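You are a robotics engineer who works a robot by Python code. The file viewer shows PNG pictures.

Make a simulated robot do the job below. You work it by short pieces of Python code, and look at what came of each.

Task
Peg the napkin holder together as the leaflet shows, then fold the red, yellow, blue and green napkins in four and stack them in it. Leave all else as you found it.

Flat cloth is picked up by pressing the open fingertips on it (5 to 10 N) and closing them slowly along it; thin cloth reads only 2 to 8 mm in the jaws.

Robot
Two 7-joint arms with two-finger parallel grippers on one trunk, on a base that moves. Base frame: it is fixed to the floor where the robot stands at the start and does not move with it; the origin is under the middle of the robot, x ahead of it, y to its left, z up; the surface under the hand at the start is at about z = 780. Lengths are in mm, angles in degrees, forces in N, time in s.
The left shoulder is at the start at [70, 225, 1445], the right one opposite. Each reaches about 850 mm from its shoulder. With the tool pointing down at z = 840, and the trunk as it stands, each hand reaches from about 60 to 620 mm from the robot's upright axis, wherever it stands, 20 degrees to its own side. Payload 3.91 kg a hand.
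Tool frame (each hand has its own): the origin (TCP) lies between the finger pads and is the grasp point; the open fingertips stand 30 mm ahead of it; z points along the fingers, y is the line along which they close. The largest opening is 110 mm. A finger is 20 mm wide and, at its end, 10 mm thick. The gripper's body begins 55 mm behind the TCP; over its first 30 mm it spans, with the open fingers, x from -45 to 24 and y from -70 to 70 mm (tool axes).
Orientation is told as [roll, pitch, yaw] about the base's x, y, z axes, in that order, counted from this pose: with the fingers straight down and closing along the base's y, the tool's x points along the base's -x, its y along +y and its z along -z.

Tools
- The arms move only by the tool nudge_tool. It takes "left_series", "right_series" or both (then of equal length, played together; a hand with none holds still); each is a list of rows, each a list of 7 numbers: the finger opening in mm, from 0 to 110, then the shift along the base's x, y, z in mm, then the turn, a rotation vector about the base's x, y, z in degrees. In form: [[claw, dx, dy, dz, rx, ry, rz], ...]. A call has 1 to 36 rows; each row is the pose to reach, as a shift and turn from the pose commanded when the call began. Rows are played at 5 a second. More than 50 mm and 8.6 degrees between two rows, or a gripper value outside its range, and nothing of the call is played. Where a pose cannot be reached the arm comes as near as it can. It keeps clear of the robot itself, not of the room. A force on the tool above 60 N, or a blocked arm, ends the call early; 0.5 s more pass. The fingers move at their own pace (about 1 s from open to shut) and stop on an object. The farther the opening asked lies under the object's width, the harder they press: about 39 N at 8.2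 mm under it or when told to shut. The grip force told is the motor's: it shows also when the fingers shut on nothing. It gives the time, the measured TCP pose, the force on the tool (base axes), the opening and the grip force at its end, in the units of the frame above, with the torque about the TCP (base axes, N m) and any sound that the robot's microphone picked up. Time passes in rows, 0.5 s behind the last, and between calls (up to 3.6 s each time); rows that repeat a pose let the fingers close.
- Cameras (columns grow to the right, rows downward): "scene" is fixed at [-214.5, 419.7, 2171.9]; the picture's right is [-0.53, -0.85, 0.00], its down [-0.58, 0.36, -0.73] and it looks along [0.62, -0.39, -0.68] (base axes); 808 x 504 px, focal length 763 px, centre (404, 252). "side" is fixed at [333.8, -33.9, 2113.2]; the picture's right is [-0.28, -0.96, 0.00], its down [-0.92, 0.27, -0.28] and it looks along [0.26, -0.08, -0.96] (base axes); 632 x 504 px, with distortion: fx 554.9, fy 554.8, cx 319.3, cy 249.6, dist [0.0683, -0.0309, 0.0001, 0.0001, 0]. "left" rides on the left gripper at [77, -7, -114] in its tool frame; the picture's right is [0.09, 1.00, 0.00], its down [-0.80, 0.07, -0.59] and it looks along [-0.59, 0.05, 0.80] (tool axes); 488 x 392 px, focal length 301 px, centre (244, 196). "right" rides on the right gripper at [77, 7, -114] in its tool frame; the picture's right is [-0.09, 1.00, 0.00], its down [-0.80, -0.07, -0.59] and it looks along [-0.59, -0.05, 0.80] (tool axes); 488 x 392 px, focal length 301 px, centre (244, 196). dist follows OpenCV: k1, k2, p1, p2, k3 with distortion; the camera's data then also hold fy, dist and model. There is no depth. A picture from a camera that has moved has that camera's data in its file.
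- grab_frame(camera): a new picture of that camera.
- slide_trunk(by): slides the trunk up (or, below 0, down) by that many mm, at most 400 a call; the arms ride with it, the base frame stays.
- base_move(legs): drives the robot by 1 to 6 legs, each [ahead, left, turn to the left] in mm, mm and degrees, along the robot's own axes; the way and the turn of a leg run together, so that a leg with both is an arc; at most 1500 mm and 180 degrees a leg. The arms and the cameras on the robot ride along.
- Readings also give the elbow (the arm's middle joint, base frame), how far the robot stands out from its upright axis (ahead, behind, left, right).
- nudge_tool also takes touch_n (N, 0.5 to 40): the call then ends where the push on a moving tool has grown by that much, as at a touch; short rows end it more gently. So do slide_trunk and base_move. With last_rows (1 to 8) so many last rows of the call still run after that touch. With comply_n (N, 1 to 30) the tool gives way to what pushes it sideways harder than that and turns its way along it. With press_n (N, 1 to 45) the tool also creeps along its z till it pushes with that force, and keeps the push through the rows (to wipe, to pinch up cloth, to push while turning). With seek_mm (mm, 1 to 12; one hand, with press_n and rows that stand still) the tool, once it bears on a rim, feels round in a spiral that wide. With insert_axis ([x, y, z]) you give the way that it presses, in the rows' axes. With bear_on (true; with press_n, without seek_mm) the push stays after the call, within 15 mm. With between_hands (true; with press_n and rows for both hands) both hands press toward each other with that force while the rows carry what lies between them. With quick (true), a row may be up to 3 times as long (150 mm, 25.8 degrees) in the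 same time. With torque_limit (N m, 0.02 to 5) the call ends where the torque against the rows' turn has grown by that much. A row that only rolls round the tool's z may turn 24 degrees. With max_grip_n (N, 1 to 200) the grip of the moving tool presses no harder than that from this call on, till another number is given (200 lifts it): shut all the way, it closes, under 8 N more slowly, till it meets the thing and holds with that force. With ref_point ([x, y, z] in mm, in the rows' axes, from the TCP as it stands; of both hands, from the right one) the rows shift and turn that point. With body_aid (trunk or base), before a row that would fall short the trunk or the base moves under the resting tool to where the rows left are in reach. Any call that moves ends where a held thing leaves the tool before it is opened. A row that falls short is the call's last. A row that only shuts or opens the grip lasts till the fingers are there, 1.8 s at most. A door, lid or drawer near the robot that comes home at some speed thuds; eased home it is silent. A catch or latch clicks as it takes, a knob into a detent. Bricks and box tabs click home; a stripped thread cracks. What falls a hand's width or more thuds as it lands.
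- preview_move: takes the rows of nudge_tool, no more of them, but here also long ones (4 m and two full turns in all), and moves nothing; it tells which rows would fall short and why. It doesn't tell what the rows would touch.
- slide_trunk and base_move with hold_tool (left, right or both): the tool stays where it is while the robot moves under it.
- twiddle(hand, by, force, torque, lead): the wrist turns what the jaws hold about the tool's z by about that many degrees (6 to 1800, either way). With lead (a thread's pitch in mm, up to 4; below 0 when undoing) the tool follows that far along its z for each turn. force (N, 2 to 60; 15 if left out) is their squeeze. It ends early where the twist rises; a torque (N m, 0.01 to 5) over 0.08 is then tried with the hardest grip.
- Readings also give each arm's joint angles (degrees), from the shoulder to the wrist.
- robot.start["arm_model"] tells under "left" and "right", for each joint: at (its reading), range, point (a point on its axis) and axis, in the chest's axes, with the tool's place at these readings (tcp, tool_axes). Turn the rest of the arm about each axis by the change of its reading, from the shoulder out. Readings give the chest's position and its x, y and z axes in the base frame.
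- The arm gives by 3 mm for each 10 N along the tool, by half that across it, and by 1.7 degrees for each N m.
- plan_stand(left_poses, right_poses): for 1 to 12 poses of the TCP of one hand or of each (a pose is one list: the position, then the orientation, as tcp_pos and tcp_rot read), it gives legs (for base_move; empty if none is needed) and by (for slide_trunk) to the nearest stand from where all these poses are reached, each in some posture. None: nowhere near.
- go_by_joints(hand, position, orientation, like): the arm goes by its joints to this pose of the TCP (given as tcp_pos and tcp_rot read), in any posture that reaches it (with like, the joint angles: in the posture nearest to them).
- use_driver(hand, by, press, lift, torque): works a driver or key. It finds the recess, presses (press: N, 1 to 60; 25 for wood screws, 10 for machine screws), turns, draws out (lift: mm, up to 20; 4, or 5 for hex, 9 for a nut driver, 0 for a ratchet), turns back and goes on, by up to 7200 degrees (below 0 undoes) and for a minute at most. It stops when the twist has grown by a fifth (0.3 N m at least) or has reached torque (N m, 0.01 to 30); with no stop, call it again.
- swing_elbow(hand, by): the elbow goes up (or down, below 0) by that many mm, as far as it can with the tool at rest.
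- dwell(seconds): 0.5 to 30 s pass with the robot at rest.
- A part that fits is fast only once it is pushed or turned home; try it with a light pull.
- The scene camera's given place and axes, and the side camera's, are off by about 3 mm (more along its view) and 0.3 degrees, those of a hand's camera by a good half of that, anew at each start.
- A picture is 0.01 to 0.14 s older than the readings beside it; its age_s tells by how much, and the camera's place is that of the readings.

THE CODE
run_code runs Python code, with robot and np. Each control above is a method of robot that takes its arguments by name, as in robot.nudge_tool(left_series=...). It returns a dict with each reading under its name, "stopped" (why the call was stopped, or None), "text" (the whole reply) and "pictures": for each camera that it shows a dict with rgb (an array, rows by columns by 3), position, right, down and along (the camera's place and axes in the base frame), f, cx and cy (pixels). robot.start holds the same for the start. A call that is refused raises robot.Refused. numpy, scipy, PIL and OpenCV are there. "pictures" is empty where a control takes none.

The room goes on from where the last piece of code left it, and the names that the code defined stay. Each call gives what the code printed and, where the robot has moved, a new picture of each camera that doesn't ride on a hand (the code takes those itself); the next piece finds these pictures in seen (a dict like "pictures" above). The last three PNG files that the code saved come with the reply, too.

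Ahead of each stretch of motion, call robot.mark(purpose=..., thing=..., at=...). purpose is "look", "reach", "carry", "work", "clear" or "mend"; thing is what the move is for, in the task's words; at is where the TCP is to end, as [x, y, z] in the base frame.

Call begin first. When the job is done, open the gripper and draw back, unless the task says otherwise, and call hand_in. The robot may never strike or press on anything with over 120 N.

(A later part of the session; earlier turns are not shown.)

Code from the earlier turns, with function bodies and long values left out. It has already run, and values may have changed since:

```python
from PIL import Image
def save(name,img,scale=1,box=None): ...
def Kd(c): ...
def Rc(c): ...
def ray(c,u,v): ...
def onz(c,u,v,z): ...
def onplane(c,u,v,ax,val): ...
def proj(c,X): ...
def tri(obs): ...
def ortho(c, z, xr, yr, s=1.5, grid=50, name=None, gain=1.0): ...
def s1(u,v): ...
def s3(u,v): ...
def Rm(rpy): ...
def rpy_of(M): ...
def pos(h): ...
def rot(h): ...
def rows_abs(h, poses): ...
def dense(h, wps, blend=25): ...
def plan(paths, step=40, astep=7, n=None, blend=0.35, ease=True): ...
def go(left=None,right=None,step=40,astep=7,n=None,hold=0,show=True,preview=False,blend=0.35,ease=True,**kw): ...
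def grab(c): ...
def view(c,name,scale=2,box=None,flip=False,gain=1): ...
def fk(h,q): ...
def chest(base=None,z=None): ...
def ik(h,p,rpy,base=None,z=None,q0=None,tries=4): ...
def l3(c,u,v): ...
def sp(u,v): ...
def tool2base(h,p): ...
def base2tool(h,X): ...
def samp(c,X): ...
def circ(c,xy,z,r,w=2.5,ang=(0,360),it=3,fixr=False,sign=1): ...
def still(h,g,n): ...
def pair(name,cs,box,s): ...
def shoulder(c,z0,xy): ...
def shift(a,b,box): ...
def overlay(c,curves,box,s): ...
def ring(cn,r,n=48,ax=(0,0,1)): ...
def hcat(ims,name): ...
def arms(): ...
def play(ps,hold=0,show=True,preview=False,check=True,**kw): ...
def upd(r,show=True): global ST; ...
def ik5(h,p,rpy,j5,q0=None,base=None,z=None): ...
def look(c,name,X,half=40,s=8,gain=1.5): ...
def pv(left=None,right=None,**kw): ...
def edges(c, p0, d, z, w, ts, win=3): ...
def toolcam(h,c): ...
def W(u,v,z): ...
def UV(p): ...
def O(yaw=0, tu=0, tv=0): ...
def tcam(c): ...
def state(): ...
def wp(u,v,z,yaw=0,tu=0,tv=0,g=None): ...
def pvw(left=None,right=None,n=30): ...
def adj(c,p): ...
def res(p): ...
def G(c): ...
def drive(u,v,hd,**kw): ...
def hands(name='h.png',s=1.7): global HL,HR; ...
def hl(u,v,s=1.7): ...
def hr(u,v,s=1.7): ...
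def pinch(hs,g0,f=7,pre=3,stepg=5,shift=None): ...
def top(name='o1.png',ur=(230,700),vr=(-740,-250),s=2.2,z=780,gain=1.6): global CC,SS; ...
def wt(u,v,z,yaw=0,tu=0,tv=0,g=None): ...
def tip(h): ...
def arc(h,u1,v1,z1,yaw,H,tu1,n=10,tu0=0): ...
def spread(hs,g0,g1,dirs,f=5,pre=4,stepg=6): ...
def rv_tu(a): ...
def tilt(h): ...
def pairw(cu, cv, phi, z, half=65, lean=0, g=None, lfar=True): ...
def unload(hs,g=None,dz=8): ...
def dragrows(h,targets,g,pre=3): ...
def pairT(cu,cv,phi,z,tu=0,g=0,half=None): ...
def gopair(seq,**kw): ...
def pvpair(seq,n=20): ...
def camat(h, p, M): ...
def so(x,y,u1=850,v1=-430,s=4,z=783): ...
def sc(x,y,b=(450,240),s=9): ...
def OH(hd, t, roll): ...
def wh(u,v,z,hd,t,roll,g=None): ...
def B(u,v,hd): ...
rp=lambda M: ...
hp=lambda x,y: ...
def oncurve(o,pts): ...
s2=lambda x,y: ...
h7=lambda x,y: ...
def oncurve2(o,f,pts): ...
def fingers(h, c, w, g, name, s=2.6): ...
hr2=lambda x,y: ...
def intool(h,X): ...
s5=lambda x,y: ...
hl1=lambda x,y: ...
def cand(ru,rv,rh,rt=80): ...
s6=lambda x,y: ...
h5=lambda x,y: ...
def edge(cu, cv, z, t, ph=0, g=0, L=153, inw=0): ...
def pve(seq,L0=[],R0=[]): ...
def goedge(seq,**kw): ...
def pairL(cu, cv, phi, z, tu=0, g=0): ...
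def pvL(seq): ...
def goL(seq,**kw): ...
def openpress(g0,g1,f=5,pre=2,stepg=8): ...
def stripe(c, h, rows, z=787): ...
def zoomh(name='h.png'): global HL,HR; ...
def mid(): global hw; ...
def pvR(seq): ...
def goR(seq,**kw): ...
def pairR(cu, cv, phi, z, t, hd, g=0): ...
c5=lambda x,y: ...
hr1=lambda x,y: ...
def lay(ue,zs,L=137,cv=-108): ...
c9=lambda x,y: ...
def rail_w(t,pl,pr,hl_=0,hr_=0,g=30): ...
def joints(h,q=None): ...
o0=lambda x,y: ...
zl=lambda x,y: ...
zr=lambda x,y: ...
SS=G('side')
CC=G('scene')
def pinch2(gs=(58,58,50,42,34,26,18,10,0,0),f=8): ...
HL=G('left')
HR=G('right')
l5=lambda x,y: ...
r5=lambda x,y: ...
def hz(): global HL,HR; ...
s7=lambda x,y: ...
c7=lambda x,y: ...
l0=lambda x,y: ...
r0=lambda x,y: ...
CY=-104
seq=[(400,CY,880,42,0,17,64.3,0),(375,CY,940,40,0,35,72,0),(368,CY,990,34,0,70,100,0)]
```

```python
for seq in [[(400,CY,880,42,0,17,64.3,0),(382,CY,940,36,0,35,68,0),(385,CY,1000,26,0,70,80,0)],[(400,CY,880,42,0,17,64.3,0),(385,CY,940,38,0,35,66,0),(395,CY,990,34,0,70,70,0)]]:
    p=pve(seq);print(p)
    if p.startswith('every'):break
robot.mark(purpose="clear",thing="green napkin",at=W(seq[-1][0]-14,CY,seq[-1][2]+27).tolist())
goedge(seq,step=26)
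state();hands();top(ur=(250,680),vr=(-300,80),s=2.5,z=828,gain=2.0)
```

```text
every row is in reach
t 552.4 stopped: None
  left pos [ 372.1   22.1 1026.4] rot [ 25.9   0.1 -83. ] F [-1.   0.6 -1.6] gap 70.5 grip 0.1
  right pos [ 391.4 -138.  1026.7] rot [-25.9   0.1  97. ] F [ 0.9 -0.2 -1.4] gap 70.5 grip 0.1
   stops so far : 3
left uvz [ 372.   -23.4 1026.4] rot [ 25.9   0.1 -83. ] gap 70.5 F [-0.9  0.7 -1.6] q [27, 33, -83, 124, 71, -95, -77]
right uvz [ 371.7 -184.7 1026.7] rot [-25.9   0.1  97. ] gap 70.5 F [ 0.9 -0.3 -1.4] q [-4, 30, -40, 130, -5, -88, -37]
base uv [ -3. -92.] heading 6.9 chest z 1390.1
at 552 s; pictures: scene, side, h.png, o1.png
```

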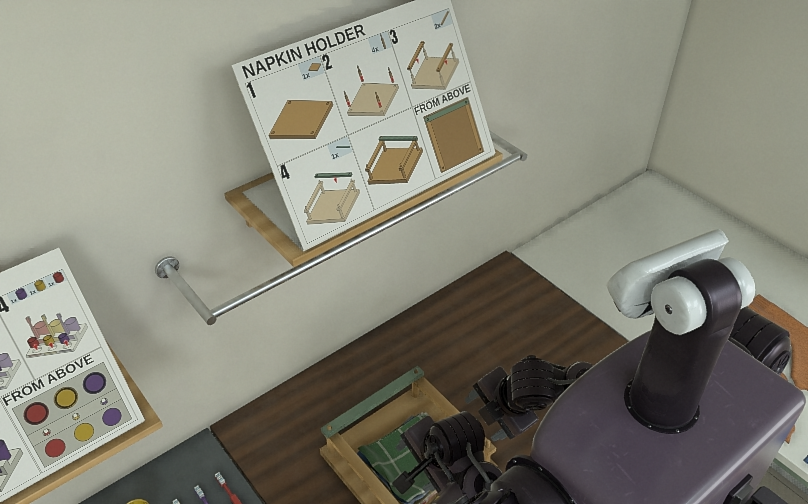

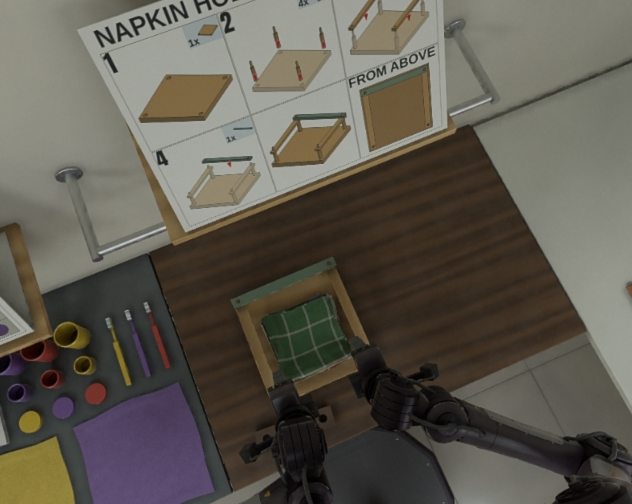

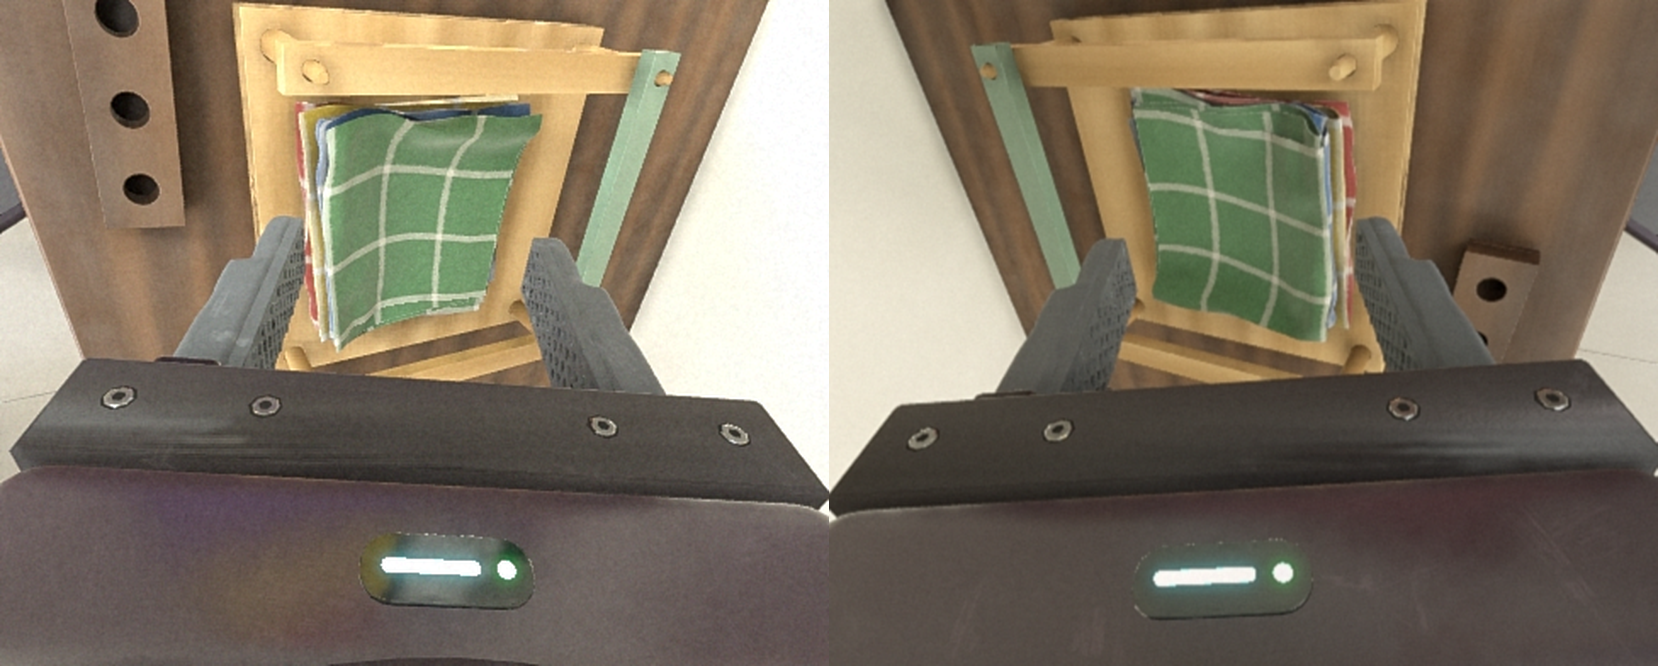

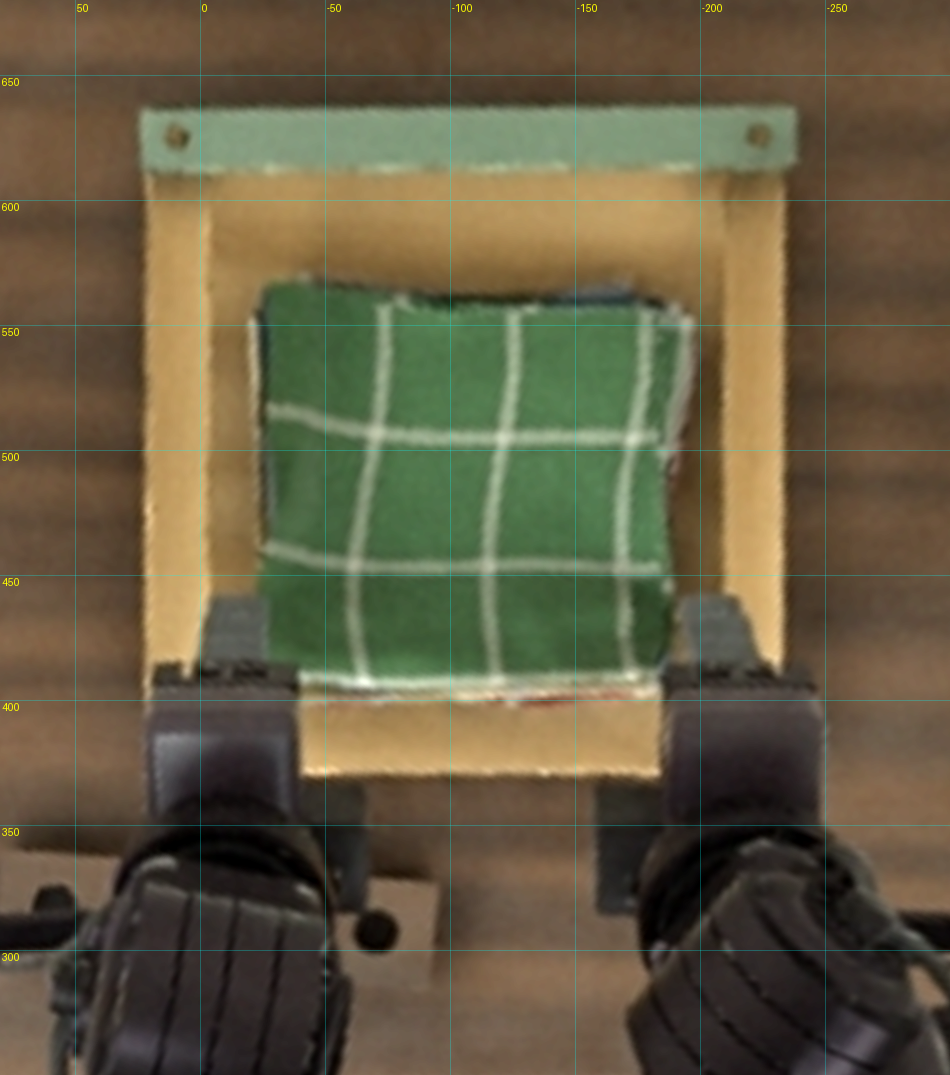

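```python
P0=robot.start['pictures']
a=np.vstack([np.hstack([P0['scene']['rgb'],P0['side']['rgb']]),np.hstack([CC['rgb'],SS['rgb']])]);Image.fromarray(a).save('o1.png')
hcat([Image.fromarray(HL['rgb']).crop((130,0,410,230)).resize((980,805),Image.BICUBIC),Image.fromarray(HR['rgb']).crop((75,0,355,230)).resize((980,805),Image.BICUBIC)],'h.png')
Image.fromarray(SS['rgb']).crop((80,0,470,240)).resize((1560,960),Image.BICUBIC).save('leaf.png')
```

```text
at 552 s; pictures: o1.png, h.png, leaf.png
```

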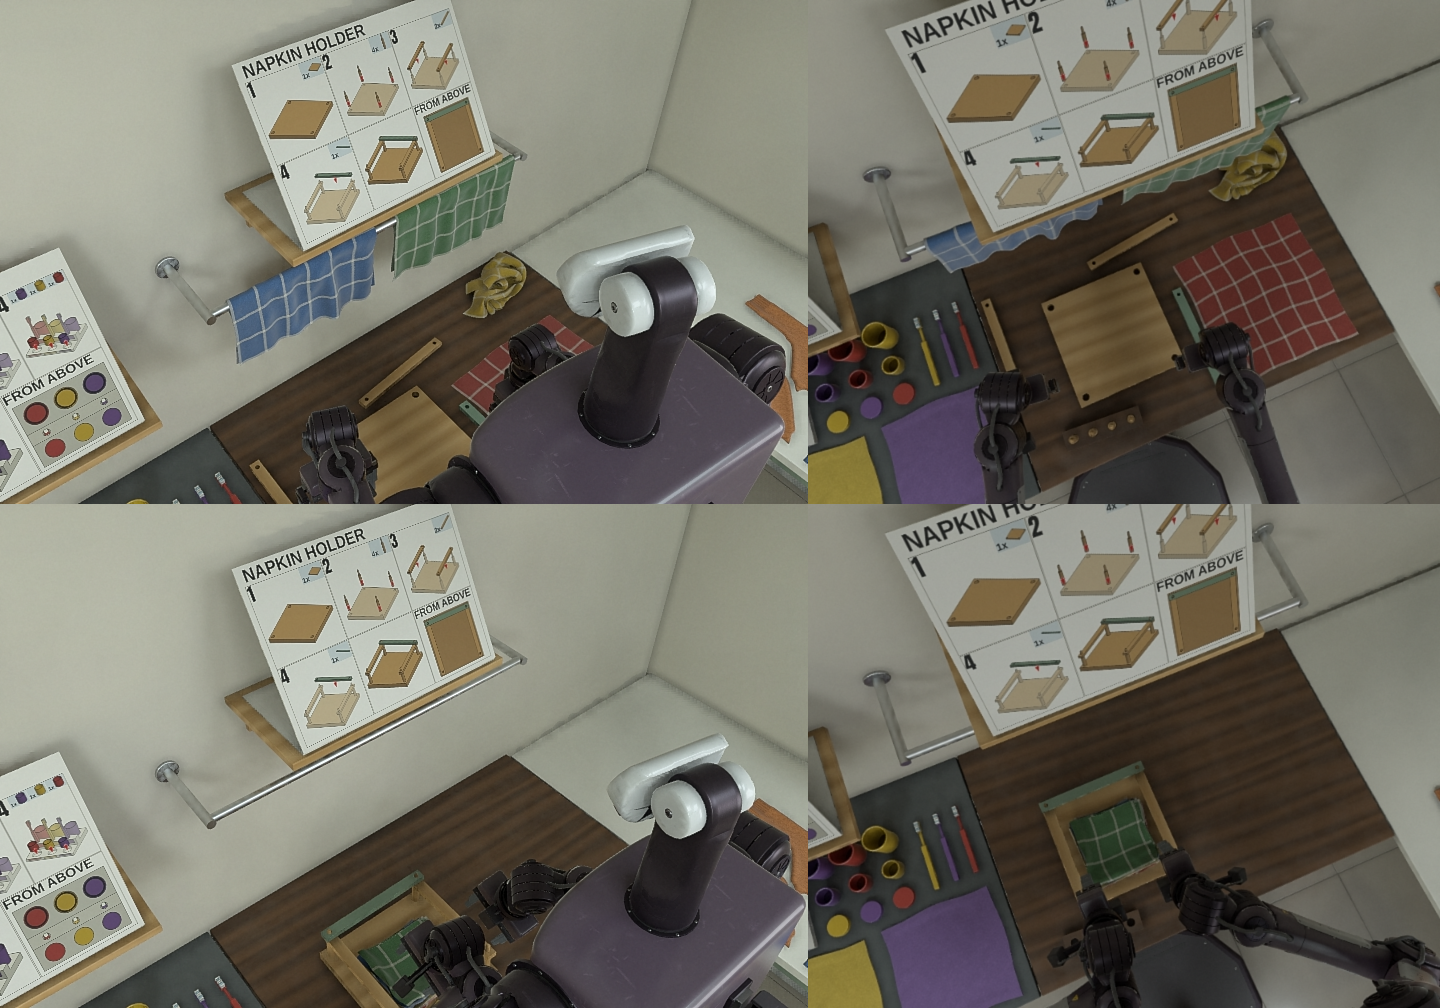

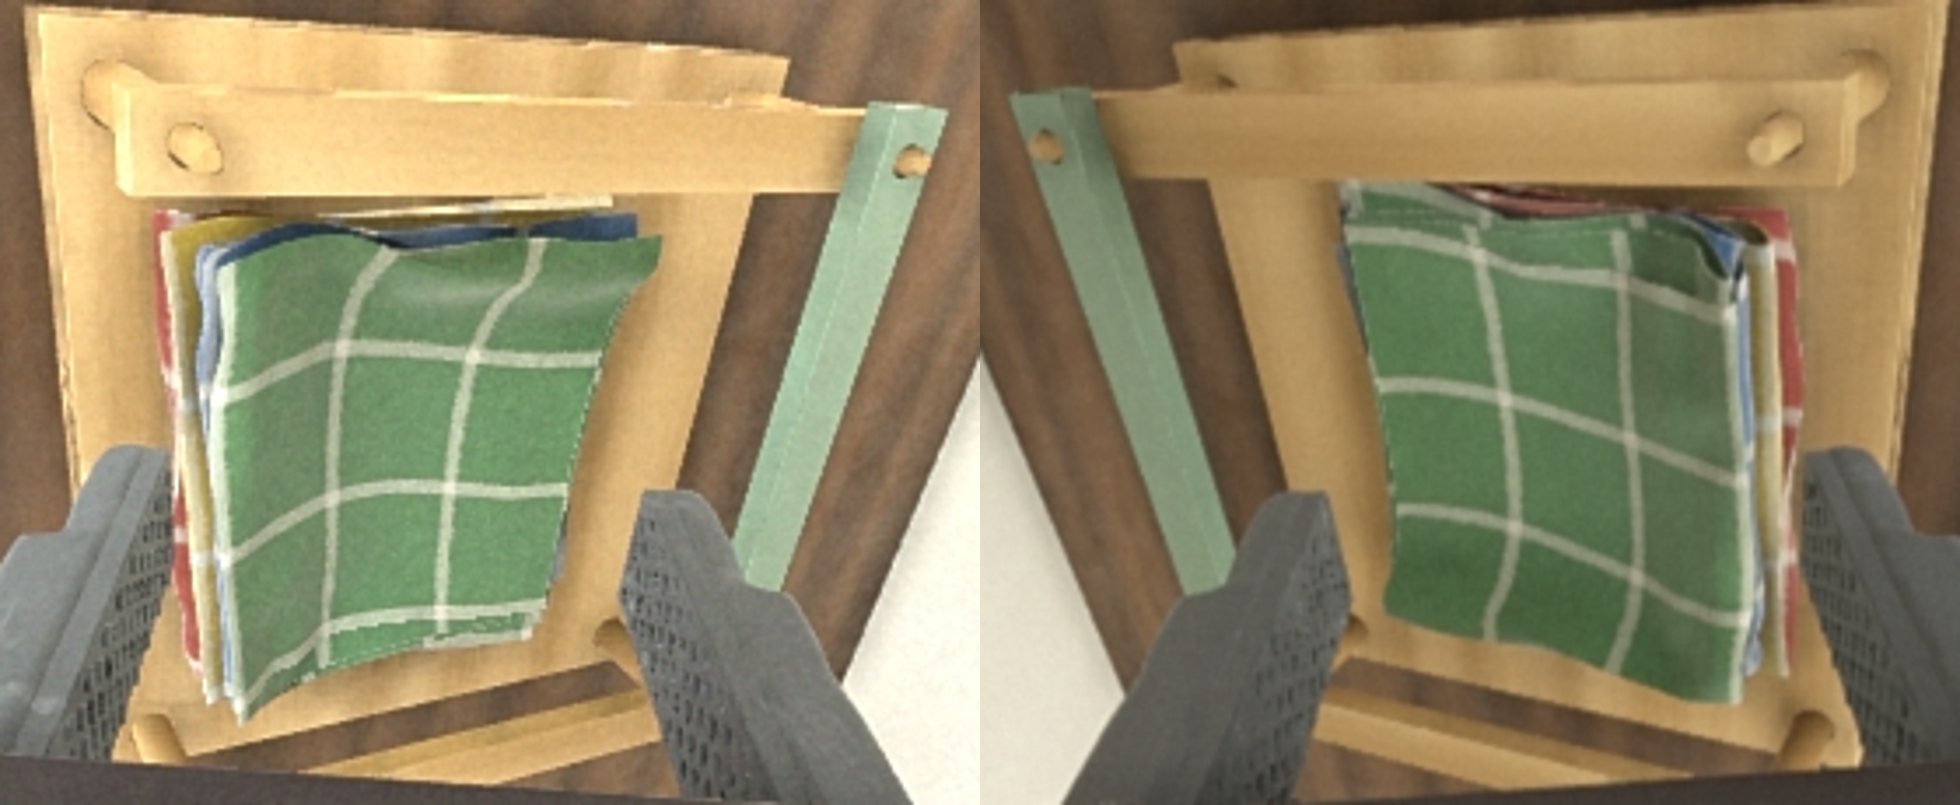

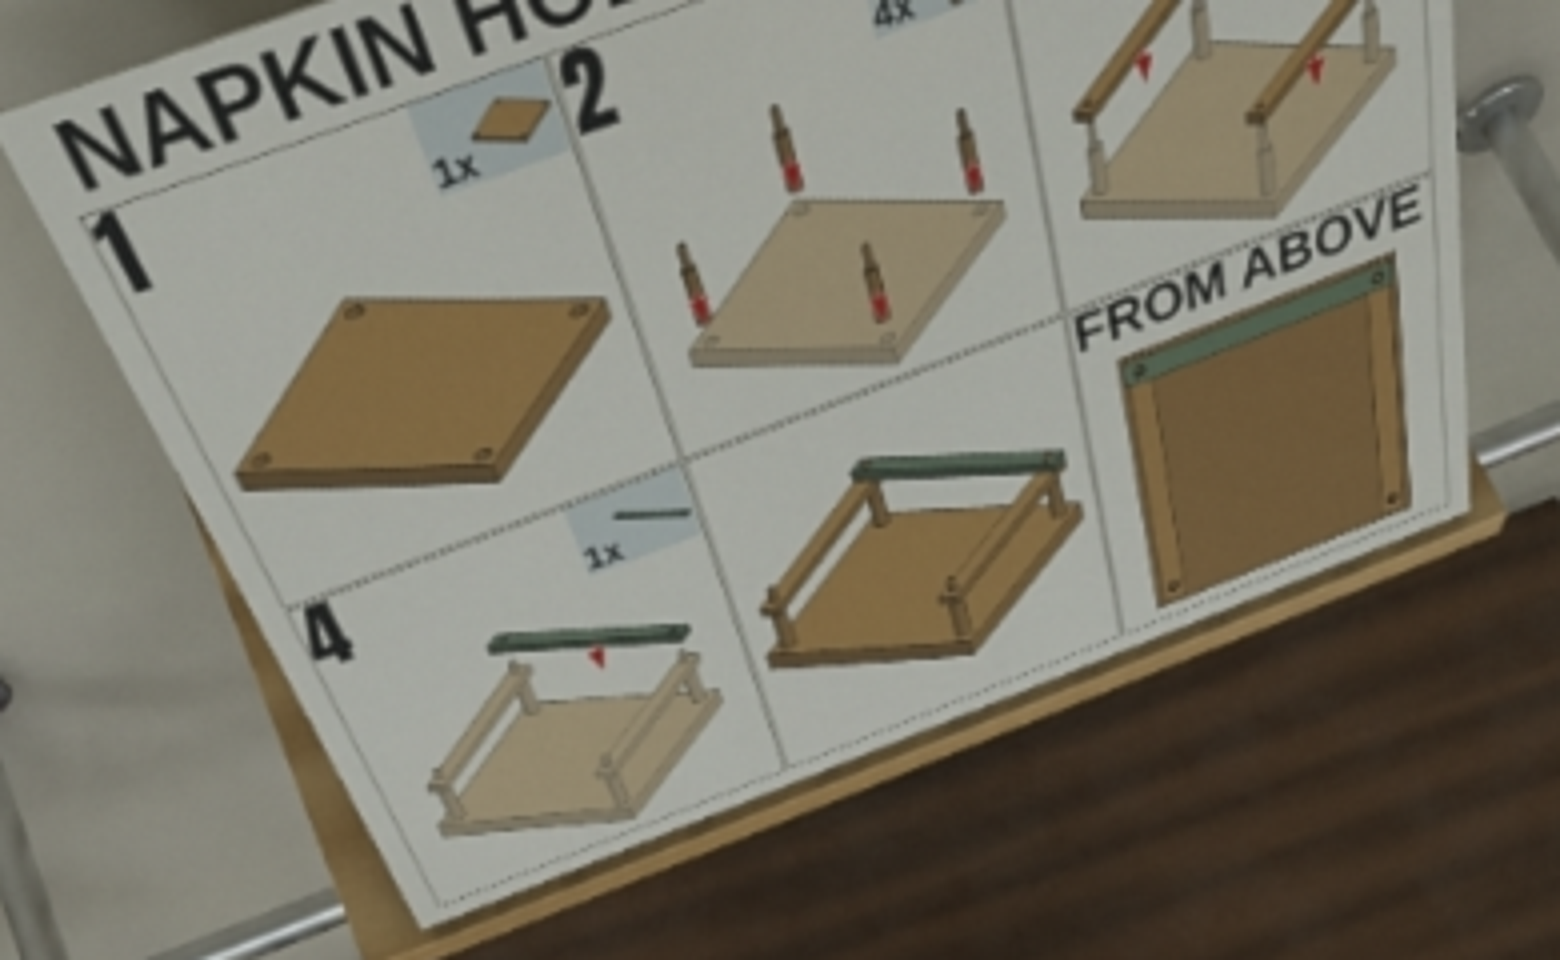

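Request:
hand_in()

```text
Handed in.
```

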